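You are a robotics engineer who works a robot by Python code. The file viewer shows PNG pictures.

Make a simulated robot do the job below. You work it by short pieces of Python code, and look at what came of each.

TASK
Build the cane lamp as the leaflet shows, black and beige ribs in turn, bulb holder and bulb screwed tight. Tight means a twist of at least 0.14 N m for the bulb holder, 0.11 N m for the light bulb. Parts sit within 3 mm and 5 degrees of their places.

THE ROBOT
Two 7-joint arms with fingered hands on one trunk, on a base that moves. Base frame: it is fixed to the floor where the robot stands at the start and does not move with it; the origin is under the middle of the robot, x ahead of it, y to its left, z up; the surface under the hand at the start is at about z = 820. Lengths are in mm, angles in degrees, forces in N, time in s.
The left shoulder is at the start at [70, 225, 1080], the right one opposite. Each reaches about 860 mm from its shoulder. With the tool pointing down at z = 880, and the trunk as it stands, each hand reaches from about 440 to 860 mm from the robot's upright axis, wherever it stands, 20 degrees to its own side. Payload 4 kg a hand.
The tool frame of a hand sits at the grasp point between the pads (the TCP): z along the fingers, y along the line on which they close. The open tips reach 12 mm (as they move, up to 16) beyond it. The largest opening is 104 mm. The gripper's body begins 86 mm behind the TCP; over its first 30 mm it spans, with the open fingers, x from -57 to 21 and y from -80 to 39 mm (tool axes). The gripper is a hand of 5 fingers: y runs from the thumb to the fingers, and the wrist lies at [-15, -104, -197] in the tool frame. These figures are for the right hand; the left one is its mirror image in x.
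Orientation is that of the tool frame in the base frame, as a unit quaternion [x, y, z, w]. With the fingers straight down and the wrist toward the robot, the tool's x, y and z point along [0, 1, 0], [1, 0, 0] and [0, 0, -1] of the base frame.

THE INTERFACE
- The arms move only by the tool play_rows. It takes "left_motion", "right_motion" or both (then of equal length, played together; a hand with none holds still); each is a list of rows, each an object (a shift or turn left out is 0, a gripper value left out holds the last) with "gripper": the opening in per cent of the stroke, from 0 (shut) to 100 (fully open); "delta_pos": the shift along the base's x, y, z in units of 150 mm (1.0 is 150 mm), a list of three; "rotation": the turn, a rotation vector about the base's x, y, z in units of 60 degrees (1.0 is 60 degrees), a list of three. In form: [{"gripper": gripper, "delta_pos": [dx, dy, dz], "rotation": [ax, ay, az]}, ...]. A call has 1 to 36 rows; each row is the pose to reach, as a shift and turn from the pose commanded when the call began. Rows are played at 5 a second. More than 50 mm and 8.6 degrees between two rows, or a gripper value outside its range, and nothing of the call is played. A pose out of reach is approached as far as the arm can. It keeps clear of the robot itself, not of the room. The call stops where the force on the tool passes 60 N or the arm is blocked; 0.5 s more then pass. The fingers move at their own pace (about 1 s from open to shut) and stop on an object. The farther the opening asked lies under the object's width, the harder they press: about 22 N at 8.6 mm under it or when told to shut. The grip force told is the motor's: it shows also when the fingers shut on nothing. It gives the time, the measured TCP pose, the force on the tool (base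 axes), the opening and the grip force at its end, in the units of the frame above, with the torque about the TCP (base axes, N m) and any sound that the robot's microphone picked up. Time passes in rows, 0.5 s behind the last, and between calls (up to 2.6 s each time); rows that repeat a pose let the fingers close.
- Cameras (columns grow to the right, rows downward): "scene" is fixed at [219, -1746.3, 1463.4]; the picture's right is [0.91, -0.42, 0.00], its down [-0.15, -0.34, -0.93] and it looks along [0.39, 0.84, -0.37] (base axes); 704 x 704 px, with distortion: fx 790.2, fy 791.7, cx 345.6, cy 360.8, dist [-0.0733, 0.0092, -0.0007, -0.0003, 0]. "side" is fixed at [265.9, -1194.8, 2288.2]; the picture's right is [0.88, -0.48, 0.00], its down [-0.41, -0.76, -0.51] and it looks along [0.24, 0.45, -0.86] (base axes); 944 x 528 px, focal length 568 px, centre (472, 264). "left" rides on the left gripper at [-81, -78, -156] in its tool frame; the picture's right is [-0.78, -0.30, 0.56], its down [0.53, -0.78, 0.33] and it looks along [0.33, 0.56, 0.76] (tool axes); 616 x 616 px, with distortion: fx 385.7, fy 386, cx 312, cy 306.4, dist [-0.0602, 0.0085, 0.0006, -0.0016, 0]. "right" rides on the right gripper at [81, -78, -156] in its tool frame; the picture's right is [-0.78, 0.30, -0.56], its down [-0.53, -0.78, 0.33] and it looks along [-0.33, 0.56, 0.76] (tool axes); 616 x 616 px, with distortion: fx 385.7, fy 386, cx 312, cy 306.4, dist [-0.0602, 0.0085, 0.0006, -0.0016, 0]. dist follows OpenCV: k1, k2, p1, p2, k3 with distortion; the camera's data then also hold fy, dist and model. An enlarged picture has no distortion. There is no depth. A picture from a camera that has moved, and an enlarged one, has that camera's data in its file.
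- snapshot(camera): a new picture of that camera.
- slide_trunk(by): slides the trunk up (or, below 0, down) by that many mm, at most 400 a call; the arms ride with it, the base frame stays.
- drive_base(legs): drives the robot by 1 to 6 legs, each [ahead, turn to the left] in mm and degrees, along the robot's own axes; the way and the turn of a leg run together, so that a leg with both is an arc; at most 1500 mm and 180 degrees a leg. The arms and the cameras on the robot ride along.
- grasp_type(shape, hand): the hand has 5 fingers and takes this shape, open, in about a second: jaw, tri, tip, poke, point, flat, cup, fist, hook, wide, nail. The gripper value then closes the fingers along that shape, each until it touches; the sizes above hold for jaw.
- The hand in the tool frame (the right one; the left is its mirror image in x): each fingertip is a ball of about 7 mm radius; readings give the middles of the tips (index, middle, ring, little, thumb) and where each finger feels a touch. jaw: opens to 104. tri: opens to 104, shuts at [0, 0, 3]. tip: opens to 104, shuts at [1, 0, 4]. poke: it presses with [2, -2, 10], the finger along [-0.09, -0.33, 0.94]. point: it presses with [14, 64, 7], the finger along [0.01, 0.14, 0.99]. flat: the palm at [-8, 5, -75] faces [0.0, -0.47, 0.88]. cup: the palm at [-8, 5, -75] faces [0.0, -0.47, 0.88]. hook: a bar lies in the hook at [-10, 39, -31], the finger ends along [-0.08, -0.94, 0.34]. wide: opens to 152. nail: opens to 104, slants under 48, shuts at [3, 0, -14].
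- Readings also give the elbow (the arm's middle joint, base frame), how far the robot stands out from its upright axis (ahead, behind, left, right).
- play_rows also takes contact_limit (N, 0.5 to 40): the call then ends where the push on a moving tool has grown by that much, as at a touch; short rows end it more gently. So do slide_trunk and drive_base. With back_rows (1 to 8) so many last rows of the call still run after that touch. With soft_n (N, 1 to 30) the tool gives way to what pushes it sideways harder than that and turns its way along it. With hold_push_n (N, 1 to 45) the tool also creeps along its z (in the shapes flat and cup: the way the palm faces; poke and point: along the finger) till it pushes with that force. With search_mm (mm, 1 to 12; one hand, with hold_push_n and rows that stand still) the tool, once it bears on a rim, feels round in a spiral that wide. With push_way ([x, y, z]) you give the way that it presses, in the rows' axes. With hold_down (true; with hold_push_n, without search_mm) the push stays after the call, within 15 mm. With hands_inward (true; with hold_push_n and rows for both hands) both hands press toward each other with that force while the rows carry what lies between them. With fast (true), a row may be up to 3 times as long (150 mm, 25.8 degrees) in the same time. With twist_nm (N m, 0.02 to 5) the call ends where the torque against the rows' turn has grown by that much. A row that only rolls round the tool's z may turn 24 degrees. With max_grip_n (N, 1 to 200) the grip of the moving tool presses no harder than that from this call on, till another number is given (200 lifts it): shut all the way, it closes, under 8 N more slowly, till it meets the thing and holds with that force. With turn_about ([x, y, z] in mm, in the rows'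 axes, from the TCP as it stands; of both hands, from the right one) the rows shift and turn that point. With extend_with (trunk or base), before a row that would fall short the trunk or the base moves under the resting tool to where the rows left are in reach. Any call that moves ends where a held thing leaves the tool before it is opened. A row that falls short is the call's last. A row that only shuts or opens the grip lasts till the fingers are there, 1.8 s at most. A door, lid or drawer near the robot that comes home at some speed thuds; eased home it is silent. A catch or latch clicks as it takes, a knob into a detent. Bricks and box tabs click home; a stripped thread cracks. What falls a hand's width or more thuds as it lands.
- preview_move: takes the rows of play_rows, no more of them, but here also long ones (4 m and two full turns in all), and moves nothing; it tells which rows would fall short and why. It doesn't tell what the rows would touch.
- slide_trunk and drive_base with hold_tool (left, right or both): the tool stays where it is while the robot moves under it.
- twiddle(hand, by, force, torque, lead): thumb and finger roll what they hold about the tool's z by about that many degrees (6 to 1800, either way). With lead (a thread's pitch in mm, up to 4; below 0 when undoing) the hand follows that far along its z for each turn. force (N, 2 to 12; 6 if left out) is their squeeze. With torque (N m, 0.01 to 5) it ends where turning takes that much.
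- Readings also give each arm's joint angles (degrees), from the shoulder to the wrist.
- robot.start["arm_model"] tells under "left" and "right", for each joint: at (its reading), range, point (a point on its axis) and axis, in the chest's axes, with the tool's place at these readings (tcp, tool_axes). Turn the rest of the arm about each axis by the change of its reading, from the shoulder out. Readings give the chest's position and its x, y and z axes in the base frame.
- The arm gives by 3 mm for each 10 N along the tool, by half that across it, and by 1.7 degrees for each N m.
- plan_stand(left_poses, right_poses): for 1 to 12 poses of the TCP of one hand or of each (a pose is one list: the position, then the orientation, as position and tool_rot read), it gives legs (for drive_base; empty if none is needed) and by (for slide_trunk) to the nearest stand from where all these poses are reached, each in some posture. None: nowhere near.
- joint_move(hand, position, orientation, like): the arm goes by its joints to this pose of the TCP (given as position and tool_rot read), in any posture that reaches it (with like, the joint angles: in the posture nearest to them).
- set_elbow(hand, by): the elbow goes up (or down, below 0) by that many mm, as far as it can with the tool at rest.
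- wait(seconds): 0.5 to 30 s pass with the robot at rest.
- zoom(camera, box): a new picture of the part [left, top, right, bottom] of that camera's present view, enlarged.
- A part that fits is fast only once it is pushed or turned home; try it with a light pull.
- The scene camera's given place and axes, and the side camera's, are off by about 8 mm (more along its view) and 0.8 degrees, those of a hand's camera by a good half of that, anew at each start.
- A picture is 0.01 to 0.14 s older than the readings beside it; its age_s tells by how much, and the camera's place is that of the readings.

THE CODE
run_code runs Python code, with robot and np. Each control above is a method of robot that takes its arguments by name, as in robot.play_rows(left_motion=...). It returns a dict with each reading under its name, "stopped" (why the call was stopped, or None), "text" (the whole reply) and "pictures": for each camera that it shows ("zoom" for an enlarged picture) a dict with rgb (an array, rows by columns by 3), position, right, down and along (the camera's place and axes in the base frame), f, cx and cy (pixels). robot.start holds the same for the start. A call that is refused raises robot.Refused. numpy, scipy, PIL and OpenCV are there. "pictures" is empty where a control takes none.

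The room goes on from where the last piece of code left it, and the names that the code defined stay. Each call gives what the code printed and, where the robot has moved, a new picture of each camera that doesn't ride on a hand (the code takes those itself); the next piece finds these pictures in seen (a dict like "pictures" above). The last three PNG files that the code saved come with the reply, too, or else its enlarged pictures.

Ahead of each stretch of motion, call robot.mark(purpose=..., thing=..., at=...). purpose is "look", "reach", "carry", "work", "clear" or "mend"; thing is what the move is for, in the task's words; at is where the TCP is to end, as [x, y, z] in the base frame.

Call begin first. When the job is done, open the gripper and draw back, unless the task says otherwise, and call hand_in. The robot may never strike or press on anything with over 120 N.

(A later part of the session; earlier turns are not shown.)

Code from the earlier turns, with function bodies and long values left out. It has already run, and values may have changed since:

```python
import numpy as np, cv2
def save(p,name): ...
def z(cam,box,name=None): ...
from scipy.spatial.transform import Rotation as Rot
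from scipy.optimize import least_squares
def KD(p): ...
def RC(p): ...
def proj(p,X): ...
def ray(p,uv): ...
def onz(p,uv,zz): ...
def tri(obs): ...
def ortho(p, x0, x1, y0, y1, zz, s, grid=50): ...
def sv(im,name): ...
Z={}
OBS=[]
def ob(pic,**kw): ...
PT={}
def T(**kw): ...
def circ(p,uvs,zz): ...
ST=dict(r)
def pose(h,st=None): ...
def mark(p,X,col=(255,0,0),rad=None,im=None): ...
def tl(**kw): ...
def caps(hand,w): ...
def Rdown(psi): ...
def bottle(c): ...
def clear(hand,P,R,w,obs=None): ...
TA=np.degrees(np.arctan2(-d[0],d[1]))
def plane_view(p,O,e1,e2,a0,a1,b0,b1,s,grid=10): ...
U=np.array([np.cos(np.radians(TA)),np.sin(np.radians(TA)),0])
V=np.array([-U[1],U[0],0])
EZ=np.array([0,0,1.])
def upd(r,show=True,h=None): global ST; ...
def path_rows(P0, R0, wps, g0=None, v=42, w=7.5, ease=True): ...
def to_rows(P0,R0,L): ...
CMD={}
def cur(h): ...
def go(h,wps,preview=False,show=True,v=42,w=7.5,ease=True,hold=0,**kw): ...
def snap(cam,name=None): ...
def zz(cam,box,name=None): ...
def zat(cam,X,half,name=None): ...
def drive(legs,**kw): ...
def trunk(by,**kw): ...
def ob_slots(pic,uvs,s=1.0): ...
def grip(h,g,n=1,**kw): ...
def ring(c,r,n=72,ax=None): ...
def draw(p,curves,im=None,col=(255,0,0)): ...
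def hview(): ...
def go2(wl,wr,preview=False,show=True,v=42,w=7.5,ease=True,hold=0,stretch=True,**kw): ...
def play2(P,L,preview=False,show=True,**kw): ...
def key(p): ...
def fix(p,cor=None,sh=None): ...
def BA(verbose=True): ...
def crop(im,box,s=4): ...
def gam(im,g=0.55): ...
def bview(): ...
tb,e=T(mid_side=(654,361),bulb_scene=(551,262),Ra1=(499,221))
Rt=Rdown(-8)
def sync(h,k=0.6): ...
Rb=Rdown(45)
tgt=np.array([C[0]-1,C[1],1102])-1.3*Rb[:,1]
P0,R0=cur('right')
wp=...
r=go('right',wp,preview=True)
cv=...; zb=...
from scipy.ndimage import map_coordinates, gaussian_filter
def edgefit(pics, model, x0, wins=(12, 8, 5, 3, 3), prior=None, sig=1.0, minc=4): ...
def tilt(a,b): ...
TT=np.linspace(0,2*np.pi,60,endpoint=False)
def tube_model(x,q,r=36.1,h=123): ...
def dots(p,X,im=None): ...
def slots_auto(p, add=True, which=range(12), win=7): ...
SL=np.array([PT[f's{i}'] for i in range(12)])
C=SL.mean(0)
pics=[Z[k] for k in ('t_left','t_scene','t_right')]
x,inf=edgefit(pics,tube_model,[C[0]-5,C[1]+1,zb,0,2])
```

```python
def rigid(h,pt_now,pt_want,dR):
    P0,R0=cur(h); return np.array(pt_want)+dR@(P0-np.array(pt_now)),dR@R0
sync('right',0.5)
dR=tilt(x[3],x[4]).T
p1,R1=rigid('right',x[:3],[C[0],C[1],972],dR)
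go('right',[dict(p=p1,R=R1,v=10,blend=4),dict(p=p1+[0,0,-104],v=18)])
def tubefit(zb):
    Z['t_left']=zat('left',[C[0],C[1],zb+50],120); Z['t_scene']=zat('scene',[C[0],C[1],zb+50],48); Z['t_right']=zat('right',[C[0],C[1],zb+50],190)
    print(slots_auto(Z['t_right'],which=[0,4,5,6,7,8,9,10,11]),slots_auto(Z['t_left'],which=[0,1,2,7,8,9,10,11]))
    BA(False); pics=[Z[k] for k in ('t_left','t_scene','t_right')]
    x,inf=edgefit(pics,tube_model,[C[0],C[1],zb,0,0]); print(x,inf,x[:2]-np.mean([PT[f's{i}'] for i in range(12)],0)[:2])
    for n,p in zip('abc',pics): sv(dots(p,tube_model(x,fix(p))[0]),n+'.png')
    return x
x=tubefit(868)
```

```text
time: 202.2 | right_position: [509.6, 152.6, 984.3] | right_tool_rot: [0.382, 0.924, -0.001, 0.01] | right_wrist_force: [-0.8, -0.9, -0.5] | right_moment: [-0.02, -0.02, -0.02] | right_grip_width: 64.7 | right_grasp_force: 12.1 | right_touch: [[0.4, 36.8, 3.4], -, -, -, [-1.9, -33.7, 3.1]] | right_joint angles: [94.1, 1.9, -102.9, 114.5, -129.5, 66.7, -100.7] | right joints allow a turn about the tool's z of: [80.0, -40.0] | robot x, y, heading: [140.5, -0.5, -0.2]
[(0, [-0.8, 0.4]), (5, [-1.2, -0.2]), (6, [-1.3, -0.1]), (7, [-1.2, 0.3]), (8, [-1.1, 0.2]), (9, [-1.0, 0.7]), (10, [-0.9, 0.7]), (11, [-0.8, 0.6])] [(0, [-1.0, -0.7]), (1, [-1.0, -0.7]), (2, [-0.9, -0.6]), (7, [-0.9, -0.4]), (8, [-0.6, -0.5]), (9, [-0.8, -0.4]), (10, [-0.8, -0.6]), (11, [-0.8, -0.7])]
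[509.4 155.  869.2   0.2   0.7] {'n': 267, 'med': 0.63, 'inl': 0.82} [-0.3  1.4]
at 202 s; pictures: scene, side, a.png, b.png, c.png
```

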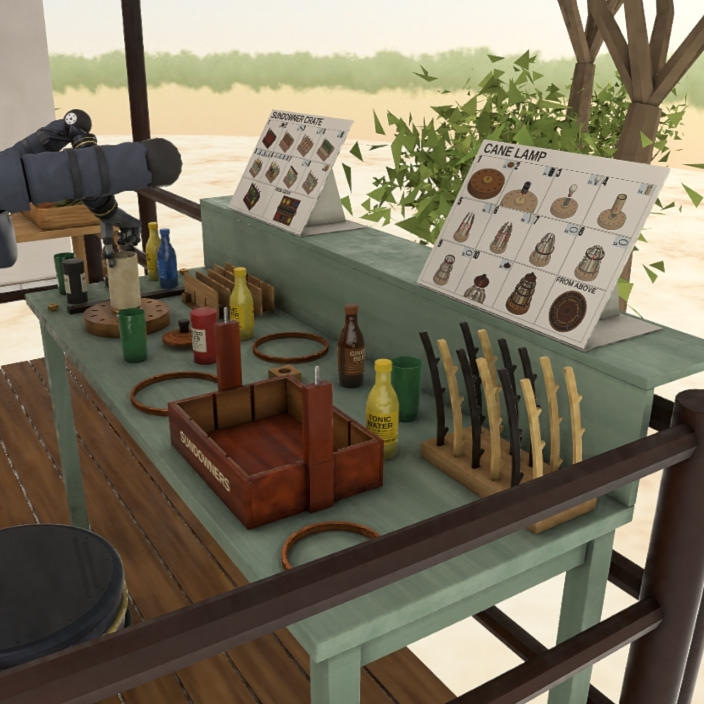

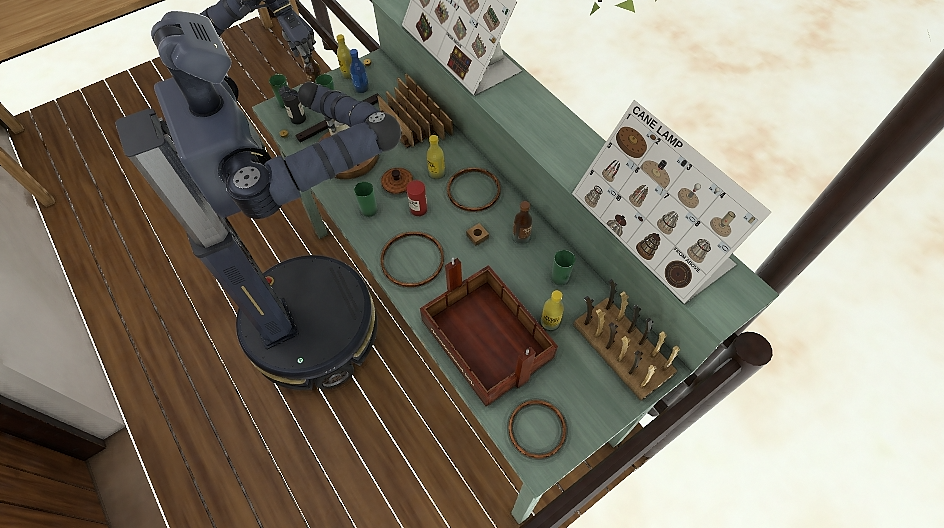

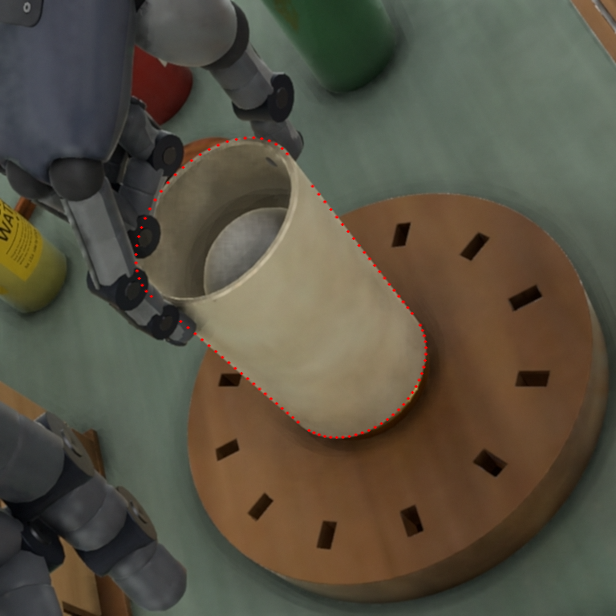

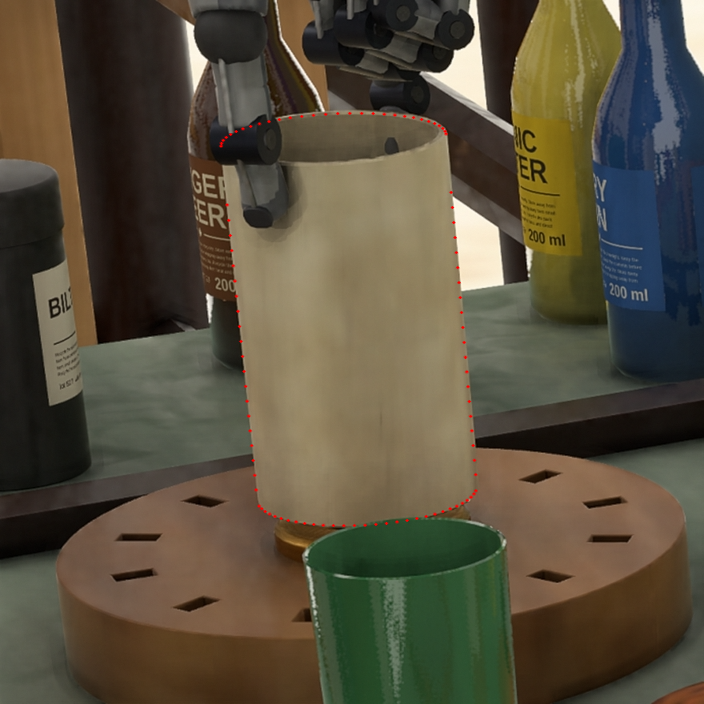

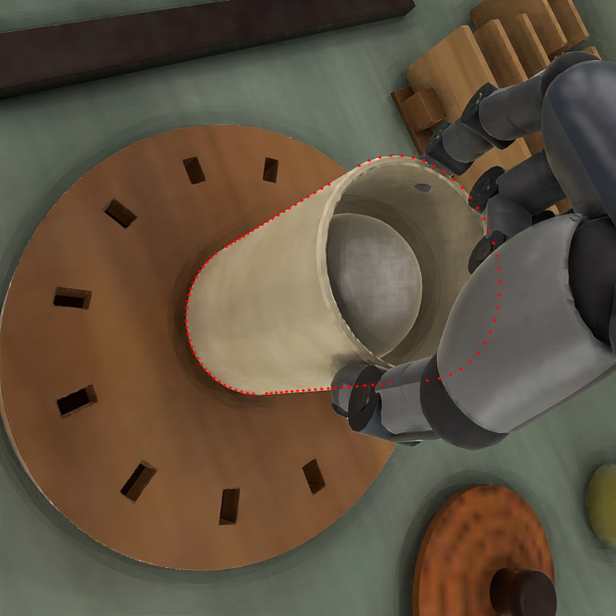

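```python
P0,R0=cur('right'); p1=P0+[0.2,-1.2,-4]
go('right',[dict(p=p1,v=3,blend=1),dict(p=p1+[0,0,-17],v=2.5)],ease=False,contact_limit=5)
x=tubefit(pose('right')[0][2]-115.3)
```

```text
time: 204.5 | right_position: [509.8, 152.7, 970.5] | right_tool_rot: [0.382, 0.924, -0.002, 0.011] | right_wrist_force: [-0.7, 1.2, 0.5] | right_moment: [0.01, -0.01, 0.01] | right_grip_width: 64.4 | right_grasp_force: 12.5 | right_touch: [[0.6, 37.0, 4.7], -, -, -, [-1.2, -34.1, 2.4]] | right_joint angles: [92.6, 1.8, -104.4, 114.1, -131.7, 66.0, -100.1] | right joints allow a turn about the tool's z of: [80.0, -40.0] | robot x, y, heading: [140.5, -0.5, -0.2] | stopped in row 9 (right hand): the force on the tool changed by as much as was asked; the commanded pose now lies on the row's line, as far along as the tool got
STOPPED: stopped in row 9 (right hand): the force on the tool changed by as much as was asked; the commanded pose now lies on the row's line, as far along as the tool got
[(0, [0.3, -0.5]), (5, [0.1, -0.2]), (6, [0.1, -0.2]), (7, [0.5, 0.1]), (8, [0.7, -0.2]), (9, [0.7, 0.0]), (10, [0.6, -0.2]), (11, [0.4, -0.4])] [(0, [-1.1, -0.8]), (1, [-0.9, -0.8]), (2, [-0.8, -0.7]), (7, [-1.0, -0.5]), (8, [-0.6, -0.5]), (9, [-0.8, -0.4]), (10, [-1.0, -0.7]), (11, [-0.9, -0.8])]
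[510.1 153.4 855.    0.1   0.5] {'n': 251, 'med': 0.5, 'inl': 0.92} [ 0.4 -0.3]
at 204 s; pictures: scene, side, a.png, b.png, c.png
```

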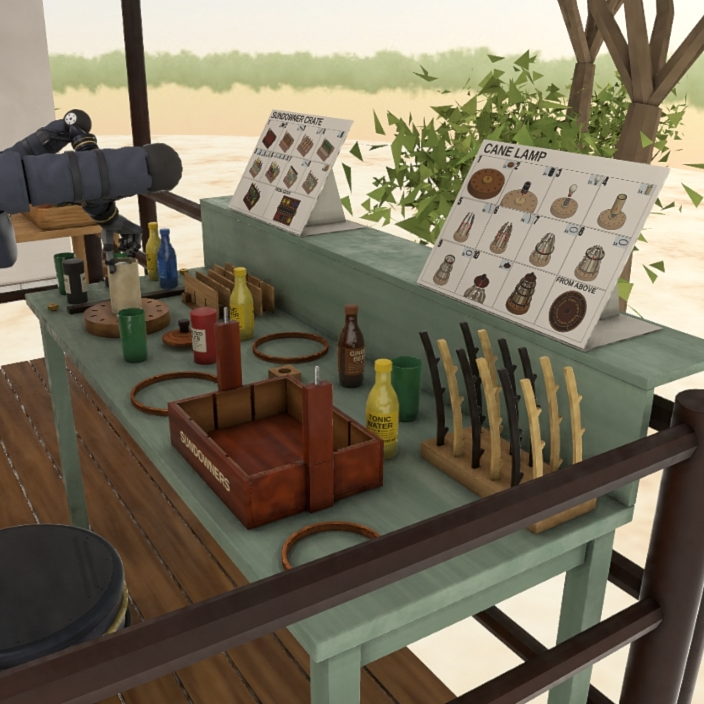

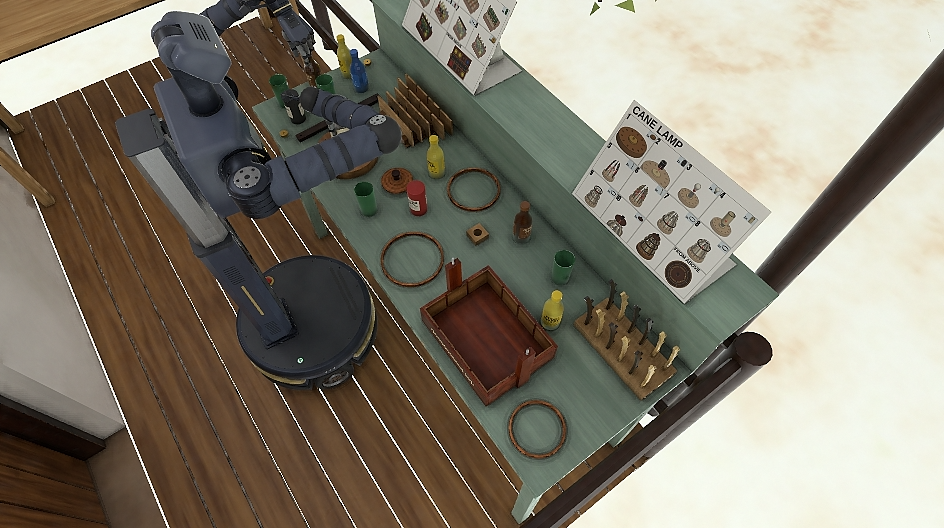

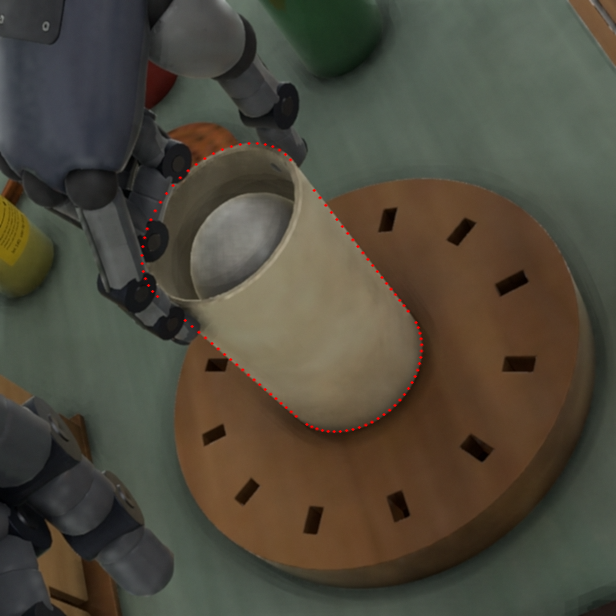

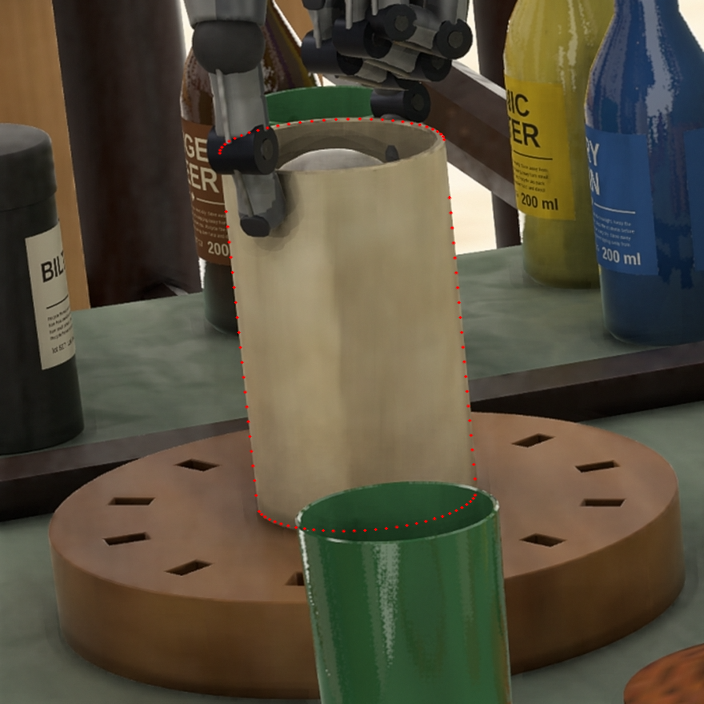

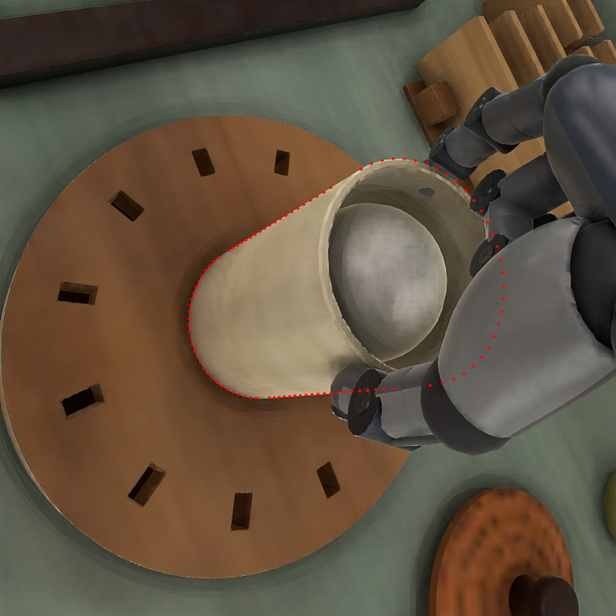

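```python
robot.mark(purpose='work',thing='shade tube',at=[C[0],C[1],968])
r=robot.play_rows(right_motion=[{'delta_pos':[0,0,0]}]*5,hold_push_n=7); CMD.pop('right',None); upd(r,True,'right')
x=tubefit(853.5)
```

```text
time: 205.6 | right_position: [509.3, 152.5, 970.2] | right_tool_rot: [0.381, 0.924, -0.001, 0.01] | right_wrist_force: [-1.6, -0.4, 5.9] | right_mean force: [-1.0, 0.25, 4.65] | right_moment: [0.0, 0.05, -0.01] | right_grip_width: 63.5 | right_grasp_force: 11.8 | right_touch: [[0.0, 36.4, 4.5], -, -, -, [-1.6, -33.4, 2.6]] | right_joint angles: [92.5, 1.8, -104.6, 114.1, -132.0, 65.9, -100.0] | right joints allow a turn about the tool's z of: [80.0, -40.0] | robot x, y, heading: [140.5, -0.5, -0.2]
[(0, [1.3, 0.5]), (5, [0.7, -0.4]), (6, [0.6, -0.3]), (7, [0.7, 0.2]), (8, [0.7, 0.1]), (9, [0.9, 0.8]), (10, [0.9, 0.9]), (11, [1.1, 0.7])] [(0, [-0.8, -1.3]), (1, [-0.6, -1.3]), (2, [-0.5, -1.3]), (7, [-0.6, -0.9]), (8, [-0.5, -0.9]), (9, [-0.5, -0.7]), (10, [-0.6, -1.1]), (11, [-0.5, -1.2])]
[510.1 153.3 854.7  -0.    0. ] {'n': 252, 'med': 0.37, 'inl': 0.84} [ 0.5 -0.4]
at 206 s; pictures: scene, side, a.png, b.png, c.png
```

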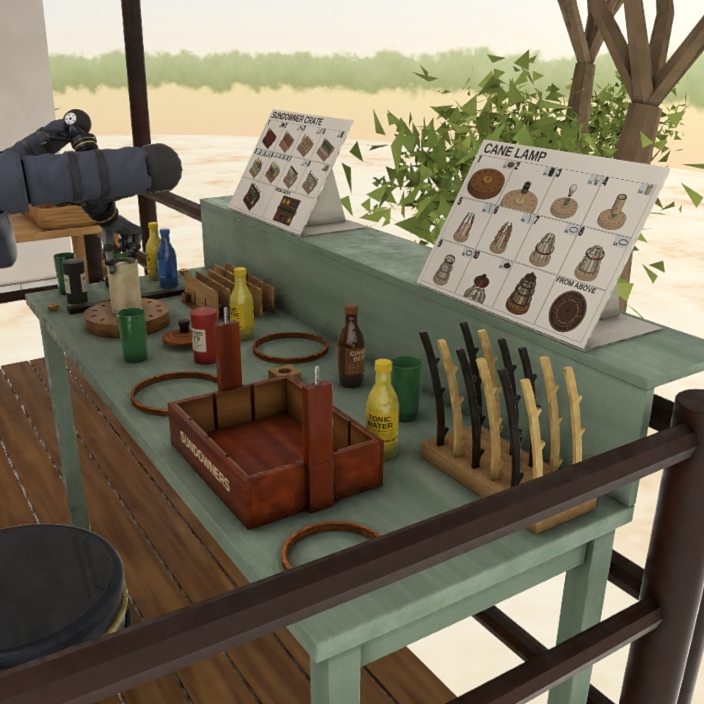

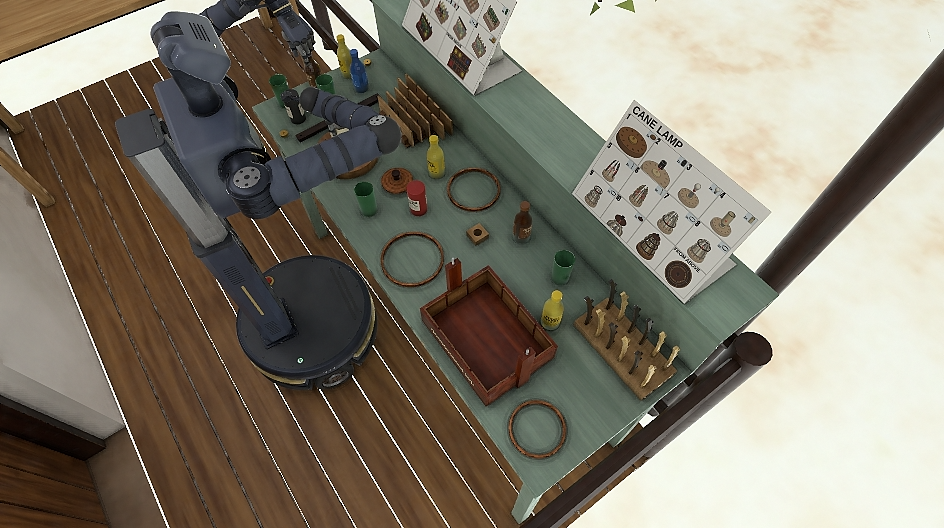

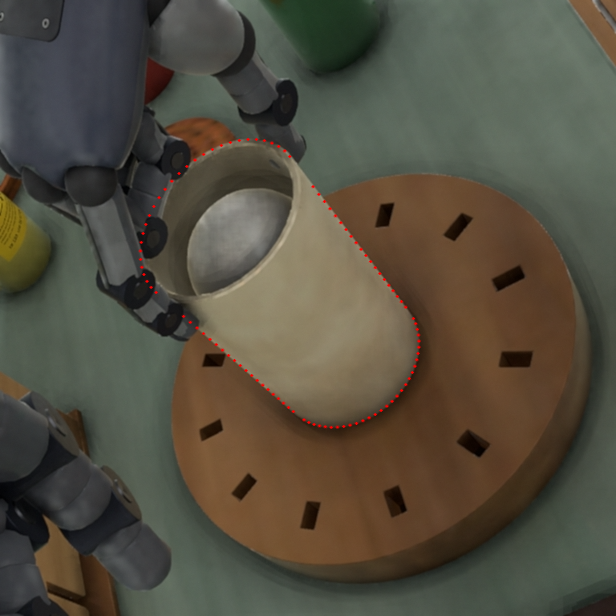

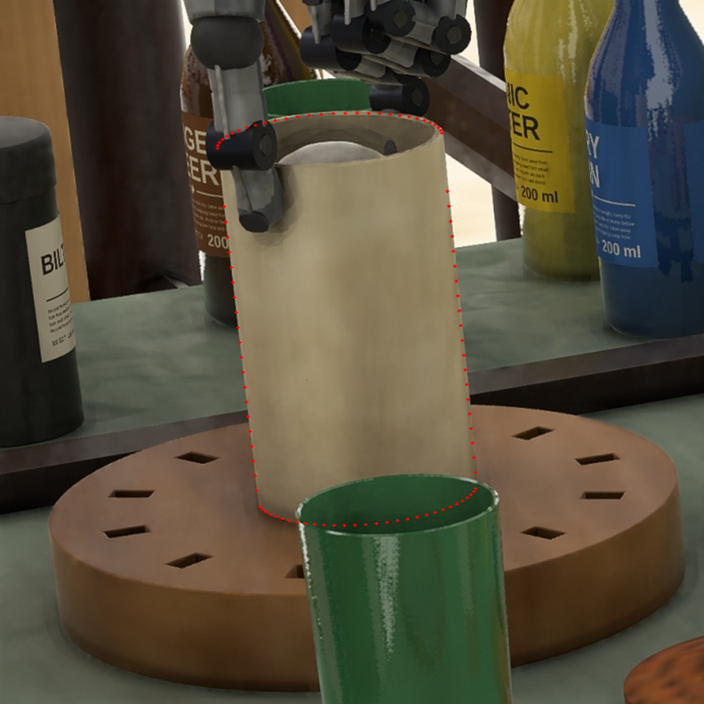

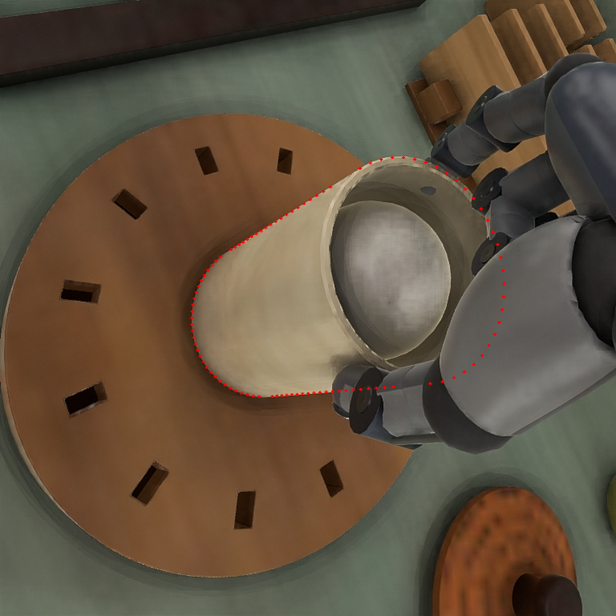

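```python
AM=robot.start['arm_model']
def rv(a,t):
    K=np.array([[0,-a[2],a[1]],[a[2],0,-a[0]],[-a[1],a[0],0]]); return np.eye(3)+np.sin(t)*K+(1-np.cos(t))*K@K
MOD={}
for h in AM:
    m=AM[h]; ax=np.array(m['axis']); ax/=np.linalg.norm(ax,axis=1,keepdims=True); U_,_,Vt=np.linalg.svd(np.array(m['tool_axes']).T)
    MOD[h]=dict(at=np.array(m['at']),pt=np.array(m['point']),ax=ax,tcp=np.array(m['tcp']),R=U_@Vt,lo=np.array(m['range'])[:,0],hi=np.array(m['range'])[:,1])
def FK(h,q):
    m=MOD[h]; R=np.eye(3); t=np.zeros(3); pts=[];axs=[]
    for i in range(7):
        pts.append(R@m['pt'][i]+t); axs.append(R@m['ax'][i])
        Ri=rv(m['ax'][i],np.radians(q[i]-m['at'][i])); t=t+R@(m['pt'][i]-Ri@m['pt'][i]); R=R@Ri
    return R@m['tcp']+t,R@m['R'],np.array(pts),np.array(axs)
def chest(st): # st=(x,y,heading,z)
    return np.array([st[0],st[1],st[3]],float),rv(EZ,np.radians(st[2]))
def stand(): return (*ST['robot x, y, heading'],ST['chest position'][2])
def IKstep(h,q,P,R,st,iters=60,qref=None,kn=0.3):
    m=MOD[h]; c,Rc=chest(st); P=Rc.T@(P-c); R=Rc.T@R; q=np.array(q,float); mid=(m['lo']+m['hi'])/2; half=(m['hi']-m['lo'])/2
    for it in range(iters):
        p,Rm,pts,axs=FK(h,q); e=np.r_[(P-p)/300,cv2.Rodrigues(R@Rm.T)[0].ravel()]
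        J=np.vstack([np.cross(axs,p-pts).T/300,axs.T]); Jp=J.T@np.linalg.inv(J@J.T+1e-4*np.eye(6))
        u=(q-mid)/half; g=-np.sign(u)*np.abs(u)**7*kn
        if qref is not None: g+=np.radians(qref-q)*0.02
        dq=Jp@e+((np.eye(7)-Jp@J)@g if it<iters-4 else 0); n=np.abs(dq).max()
        if n>0.3: dq*=0.3/n
        q=np.clip(q+np.degrees(dq),m['lo'],m['hi'])
    p,Rm,pts,axs=FK(h,q); err=np.linalg.norm(P-p)+3*np.degrees(np.linalg.norm(cv2.Rodrigues(R@Rm.T)[0]))
    return q,err,np.min(np.minimum(q-m['lo'],m['hi']-q)),pts@Rc.T+c
for h in ('left','right'):
    c,Rc=chest(stand()); p,Rm,pts,_=FK(h,ST[h+'_joint angles']); print(h,Rc@p+c,pose(h)[0],Rc@pts[3]+c,ST[h+'_elbow'])
LEAN=22.0
def Rrib(theta,thumb_out=True,lean=LEAN):
    er=np.array([np.cos(np.radians(theta)),np.sin(np.radians(theta)),0]); s,c=np.sin(np.radians(lean)),np.cos(np.radians(lean))
    zt=s*er-c*EZ; yt=(-c*er-s*EZ)*(1 if thumb_out else -1); return np.array([np.cross(yt,zt),yt,zt]).T
def ER(theta): return np.array([np.cos(np.radians(theta)),np.sin(np.radians(theta)),0])
rng=np.random.default_rng(0)
def sols(h,P,R,st,n=10):
    out=[]
    for k in range(n):
        q0=np.array([50,40,0,80,0,0,0.])+np.r_[rng.uniform(-30,30,4),rng.uniform(-150,150),rng.uniform(-90,90),rng.uniform(-150,150)]
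        q,e,mg,pts=IKstep(h,q0,P,R,st,80)
        if e<1.5 and not any(np.abs(q-o[0])[4:].max()<40 for o in out): out.append((q,mg,pts))
    return out
import time; t=time.time()
for k in ('F0','F5','B0','B5'):
    for q,mg,pts in sols('right',PT[k]+[0,0,-8],Rrib(TA),(190,-720,50,1400)): print(k,np.round(q),round(mg),pts[3],pts[5])
print(time.time()-t)
```

```text
left [ 492.7  358.3 1080.7] [ 487.7  360.8 1079.7] [ 215.4  539.6 1136. ] [209.4, 542.6, 1134.7]
right [511.9 150.  970.2] [509.3 152.5 970.2] [ 539.9 -217.8 1244.7] [538.2, -216.4, 1243.7]
F0 [ 88.  -4. 111.  99.  84.  79. -50.] 19 [ 614.6 -554.5 1379.4] [ 829.4 -749.1 1267.6]
F0 [ 10.  84. -28.  99. -87.  82.  52.] 33 [  673.8 -1002.1  1358.5] [ 829.3 -749.  1267.6]
F0 [   8.   83.  -26.   99.   93.  -83. -128.] 32 [  673.3 -1002.5  1357. ] [ 829.3 -749.2 1267.6]
F5 [ -48.   61.   50.   86. -105.  101.   18.] 14 [  568.6 -1078.   1290.4] [ 857.5 -966.1 1267.9]
F5 [152.  61. 130.  86. 159. -45. 169.] 3 [ 685.7 -938.  1525.3] [ 857.4 -966.1 1267.9]
F5 [ 82.  27. 109.  86.  82.  79. -69.] 36 [ 716.4 -703.3 1354.4] [ 857.5 -966.2 1267.9]
F5 [ -49.   61.   50.   86.   77. -100. -162.] 10 [  569.6 -1079.7  1296.2] [ 857.4 -966.2 1267.9]
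B0 [ 82.   4. 104.  78. -95. -87. 141.] 27 [ 648.4 -590.8 1349.4] [ 908.9 -738.7 1267.3]
B0 [  48.   76.  -60.   78.   93.  -88. -139.] 27 [ 699.2 -955.2 1342.6] [ 908.9 -738.8 1267.3]
B0 [ 85.   5. 108.  78.  82.  84. -39.] 28 [ 652.4 -592.5 1363.3] [ 909.  -738.7 1267.2]
B0 [ 52.  77. -66.  78. -85.  86.  41.] 29 [ 700.8 -954.3 1348.8] [ 909.  -738.7 1267.2]
B5 [ 76.  33. 105.  64. -95. -87. 125.] 28 [ 722.8 -739.9 1332.2] [ 936.6 -955.9 1267.8]
B5 [ 79.  34. 108.  64.  80.  84. -54.] 31 [ 725.7 -741.6 1345.4] [ 936.7 -956.  1267.7]
1.7294695377349854
at 206 s; pictures: none, as the robot has not moved
```

```python
def uv2w(u,v): return u*U[:2]+v*V[:2]
def simpath(h,q,poses,st):
    out=[]
    for P,R in poses:
        q,e,mg,pts=IKstep(h,q,P,R,st,10); out.append((q,e,mg,pts))
    return out
AX=uv2w(250,-455); print(AX)
stR=(*AX,TA+22,1400); stL=(*AX,TA+78,1400)
SA=[64.9-30*i for i in range(12)]
q0=np.array([10,84,-28,99,-87,82,52.])
for k in ('F0','F5','B0','B5'):
    q,e,mg,pts=IKstep('right',q0,PT[k]+[0,0,-8],Rrib(TA),stR,80); q2,e2,mg2,_=IKstep('right',q,PT[k]+[0,0,240],Rrib(TA),stR,60); print(k,np.round(q),round(e,1),pts[3],np.round(q2),round(e2,1))
for th in range(-85,320,30):
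    qq=q2
    for t in np.linspace(70,th,12): qq,e,mg,pts=IKstep('right',qq,C+38.7*ER(t)+[0,0,440],Rrib(t),stL,15)
    q3,e3,mg3,pts3=IKstep('right',qq,C+38.7*ER(th)+[0,0,195],Rrib(th),stL,40)
    print(th,np.round(qq),round(e,1),'|',np.round(q3),round(e3,1),pts3[3])
Z['rob_side']=zz('side',[60,0,460,420],'a.png'); Z['shelf']=zz('side',[560,200,800,460],'b.png'); Z['shelf2']=zz('scene',[480,290,704,560],'c.png')
```

```text
[ 305.5 -419.7]
F0 [  1. 109. -46. 107. -73.  56.  22.] 0.0 [ 642.3 -852.3 1493.1] [ 26. 129. -38. 108. -54.  90.  14.] 0.0
F5 [  5. 104. -64.  67. -51.  62. -24.] 0.0 [ 638.1 -863.4 1462.4] [  9. 128. -57.  68. -44.  86. -31.] 0.0
B0 [  6.  90. -30.  91. -84.  80.  21.] 0.0 [ 653.4 -861.  1394.5] [  3. 126. -22.  92. -50.  89.  10.] 0.0
B5 [ 18.  85. -41.  44. -82.  84. -22.] 0.0 [ 660.  -854.7 1366.2] [-16. 122. -39.  46. -37.  92. -34.] 0.0
-85 [-32. 147.  10.  98. -12.  34. 172.] 154.1 | [-62. 147.   2. 100.  32.   3. 146.] 275.5 [ 735.  -129.6 1511.1]
-55 [-46. 147.  40.  87. -47.  57. 172.] 38.9 | [-66. 147.  17.  89. -35.  18. 167.] 163.6 [ 731.4 -120.6 1496.8]
-25 [-56. 147.  53.  78. -49.  69. 143.] 19.4 | [-66. 147.  36.  79. -46.  37. 136.] 138.5 [ 726.7 -118.4 1500.5]
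5 [-62. 147.  58.  68. -46.  79. 110.] 55.7 | [-66. 147.  39.  72. -38.  48. 100.] 184.9 [ 726.2 -118.3 1501.2]
35 [-65. 147.  61.  60. -46.  89.  80.] 111.1 | [-66. 147.  40.  66. -38.  58.  70.] 231.4 [ 725.8 -118.2 1501.6]
65 [-66. 147.  63.  57. -49.  96.  53.] 157.7 | [-66. 147.  42.  64. -42.  64.  46.] 266.7 [ 725.3 -118.  1502.2]
95 [-66. 147.  64.  59. -55. 100.  27.] 181.4 | [-66. 147.  44.  66. -50.  68.  24.] 284.1 [ 724.9 -118.  1502.7]
125 [-66. 147.  66.  65. -61. 100.   2.] 179.5 | [-66. 147.  46.  72. -60.  69.   4.] 282.0 [ 724.5 -117.9 1503.2]
155 [-64. 147.  67.  72. -68.  98. -22.] 154.8 | [-66. 147.  47.  78. -71.  67. -16.] 262.5 [ 724.4 -117.9 1503.5]
185 [-62. 147.  66.  81. -73.  93. -48.] 113.8 | [-66. 147.  47.  85. -82.  63. -37.] 229.0 [ 724.4 -117.9 1503.4]
215 [-59. 147.  65.  87. -76.  85. -75.] 65.5 | [-66. 147.  45.  91. -90.  56. -61.] 187.1 [ 724.7 -117.9 1503. ]
245 [ -56.  147.   62.   91.  -76.   76. -106.] 21.7 | [-66. 147.  43.  93. -93.  47. -89.] 145.6 [ 725.3 -118.  1502.2]
275 [ -55.  146.   59.   91.  -71.   69. -140.] 0.0 | [ -66.  147.   40.   92.  -87.   38. -126.] 117.4 [ 725.9 -118.2 1501.5]
305 [ -61.  143.   67.   86.  -68.   72. -172.] 13.2 | [ -66.  147.   40.   87.  -71.   35. -172.] 122.1 [ 725.8 -118.2 1501.6]
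at 206 s; pictures: a.png, b.png, c.png
```

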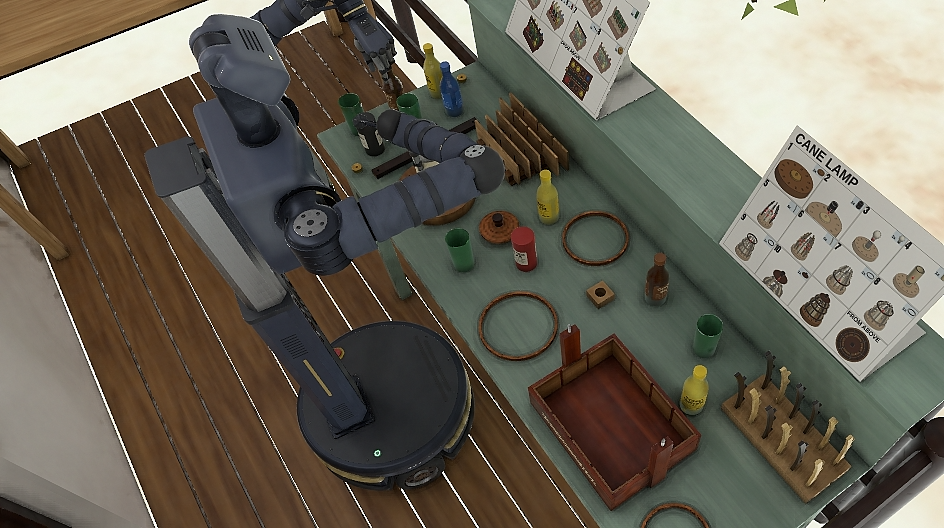

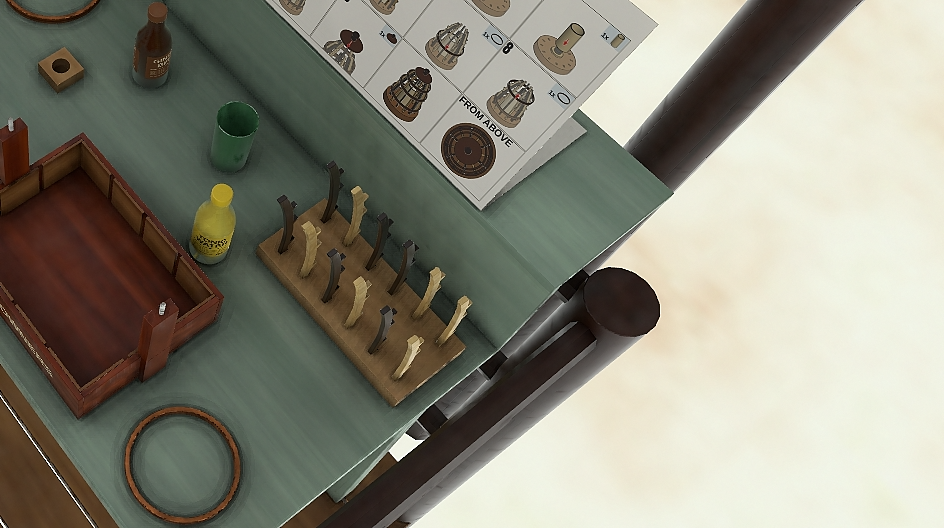

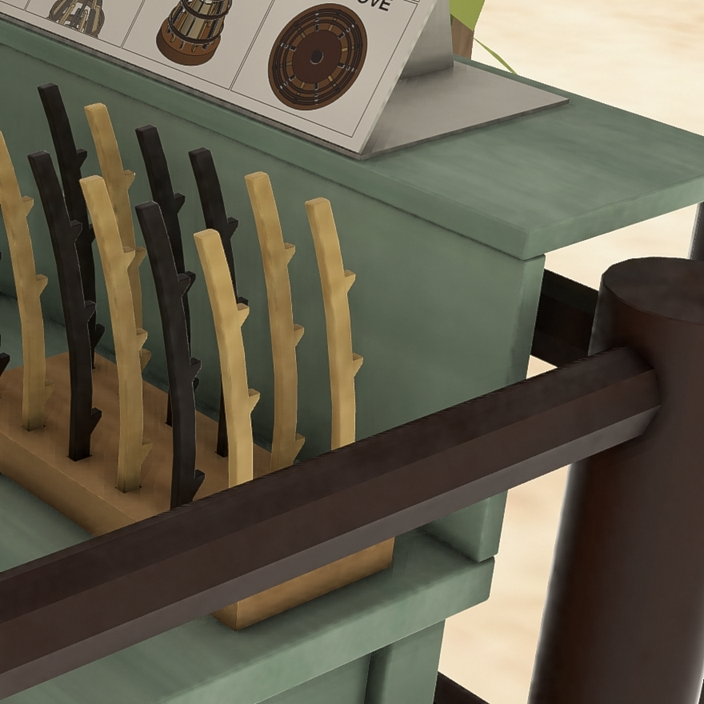

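```python
Z['col']=zz('side',[110,90,400,400],'a.png'); p=fix(Z['col'])
Z['col2']=zz('scene',[0,440,260,700],'b.png')
Z['col3']=zz('scene',[0,120,200,320],'c.png')
a=np.array(stand()[:2])
S=fix(Z['rob_side'])
for zc in (200,250,300): print(zc,onz(S,(383,392),zc)[0]-[*a,0])
print('shelf corner',T(shelf=(554,289),shelf2=(528,236)),'wall foot',T(shelf=(499,349),shelf2=(481,556)))
```

```text
200 [ -2.   29.1 200. ]
250 [  1.1  -0.2 250. ]
300 [  4.1 -29.5 300. ]
shelf corner (array([ 1032.9, -1008.6,  1025.7]), [0.6, 0.6]) wall foot (array([ 1034. , -1009.9,   824.7]), [0.8, 0.8])
at 206 s; pictures: a.png, b.png, c.png
```

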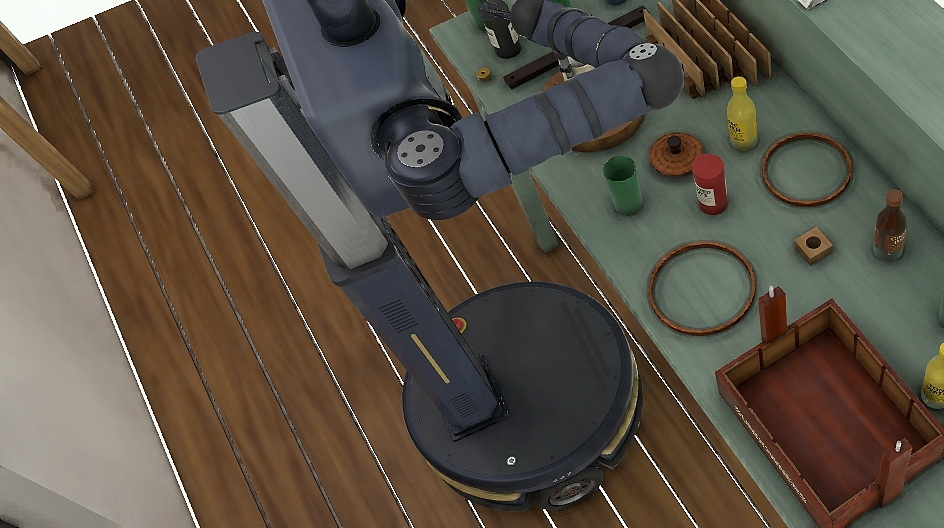

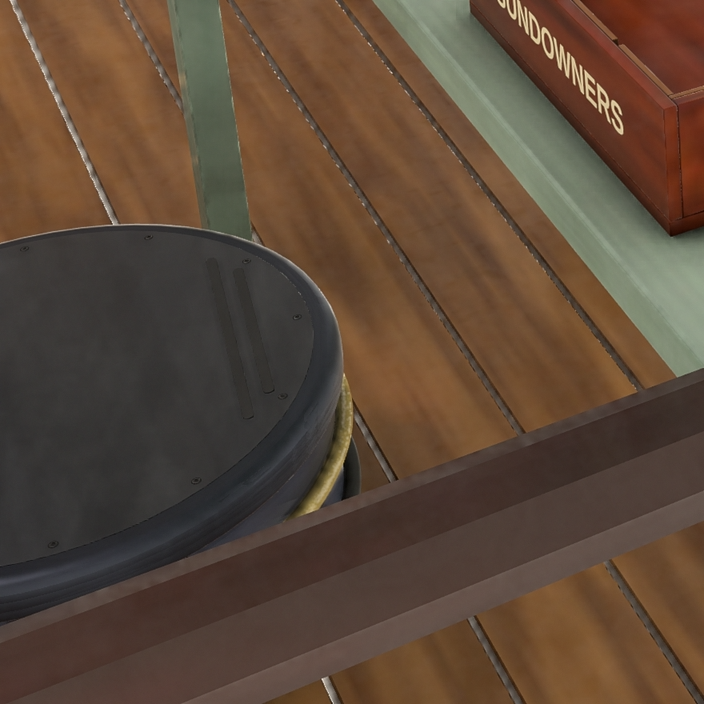

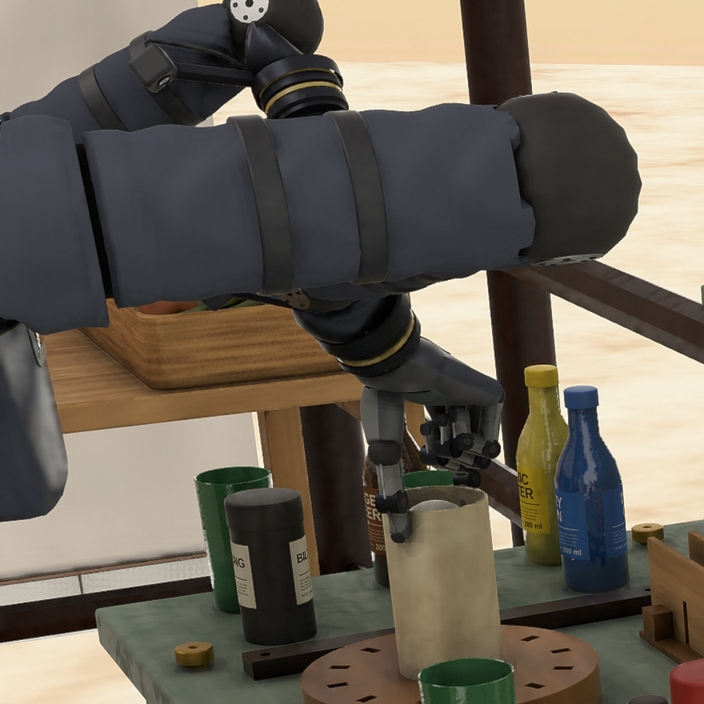

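```python
p=fix(Z['col']); a3=np.array([*a,0])
print('col foot',onz(p,[(453,438),(503,415),(480,355)],250)-a3)
print('disc',np.linalg.norm((onz(p,[(403,400),(637,360),(525,282)],240)-a3)[:,:2],axis=1))
def onplane(p,uv,O,n):
    d=ray(p,uv); o=p['position']; return o+d*(((O-o)@n)/(d@n))[:,None]
print('col mid',onplane(p,[(333,283),(400,255)],a3+[0,-75,0],np.array([0,1.,0]))-a3,'top',onplane(p,[(213,114),(278,92)],a3+[0,-65,0],np.array([0,1.,0]))-a3)
print('torso bottom',onplane(fix(Z['col3']),[(0,520),(45,515),(67,470)],a3+[0,-90,0],np.array([0,1.,0]))-a3)
tuv=lambda P: np.c_[np.atleast_2d(P)@U,np.atleast_2d(P)@V,np.atleast_2d(P)[:,2]]
print('wall',tuv(onz(p,[(100,270),(190,520)],0)),'legs',tuv(onz(p,[(547,252),(82,197)],0)))
print('shelf',tuv(T(shelf=(554,289),shelf2=(528,236))[0]))
q=fix(Z['shelf']); print('rail',tuv(onz(q,[(585,325),(380,500)],960)),'table corner',tuv(onz(fix(Z['Ra2']),[(546,573)],820.5)))
# hoops
def hoop_model(x,q):
    c=x[:3]; Rm=tilt(x[3],x[4]); ro,ri,hh=x[5:8]; d=q['position']-c; d=Rm.T@d; a0=np.arctan2(d[1],d[0]); th=a0+np.linspace(-1.35,1.35,36)
    cs=np.c_[np.cos(th),np.sin(th),0*th]; tn=np.c_[-np.sin(th),np.cos(th),0*th]
    X=np.vstack([cs*ro,cs*ri+[0,0,hh],-cs*ro+[0,0,hh],-cs*ri]); return c+X@Rm.T,np.vstack([tn]*4)@Rm.T
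HO={}
for nm,c,ro in (('L',(528,-322),94),('M',(818,-180),87),('S',(595,-938),73)):
    pics=[zat('side',[*c,826],33),zat('scene',[*c,826],75)]+([Z['Ra']] if nm!='S' else [])
    x,inf=edgefit(pics[:1],hoop_model,[*c,820.5,0,0,ro,ro-7,12],wins=(25,16,10,6),prior=np.array([50,50,.01,.01,.01,9,9,3]))
    x,inf=edgefit(pics,hoop_model,x,wins=(5,4,3),prior=np.array([50,50,2,.01,.01,9,9,3])); HO[nm]=x; print(nm,x,inf)
    sv(dots(pics[0],hoop_model(x,fix(pics[0]))[0]),f'h{nm}.png')
```

```text
col foot [[-181.7  -72.   250. ]
 [ -63.3  -72.5  250. ]
 [ -59.3  101.   250. ]]
disc [268.1 276.4 270.8]
col mid [[-170.8  -75.   916.4]
 [ -56.1  -75.   917.5]] top [[-156.2  -65.  1318. ]
 [ -72.   -65.  1316. ]]
torso bottom [[  90.1  -90.  1053.6]
 [ 114.2  -90.  1053.9]
 [ 129.7  -90.  1078.8]]
wall [[-656.3 1122.8    0. ]
 [-681.1  254.     0. ]] legs [[ 391.1  437.     0. ]
 [-627.6 1416.1    0. ]]
shelf [[  897.1 -1131.1  1025.7]]
rail [[  931.8 -1180.1   960. ]
 [  584.6 -1185.4   960. ]] table corner [[  358.6 -1125.8   820.5]]
L [ 526.6 -323.4  819.8    0.     0.    89.9   92.6   11.9] {'n': 327, 'med': 0.6, 'inl': 0.79}
M [ 815.4 -178.1  819.8   -0.    -0.    82.9   82.9    0. ] {'n': 346, 'med': 0.68, 'inl': 0.8}
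S [ 588.2 -939.8  820.2   -0.     0.    68.8   69.7    9.4] {'n': 162, 'med': 0.84, 'inl': 0.73}
at 206 s; pictures: hL.png, hM.png, hS.png
```

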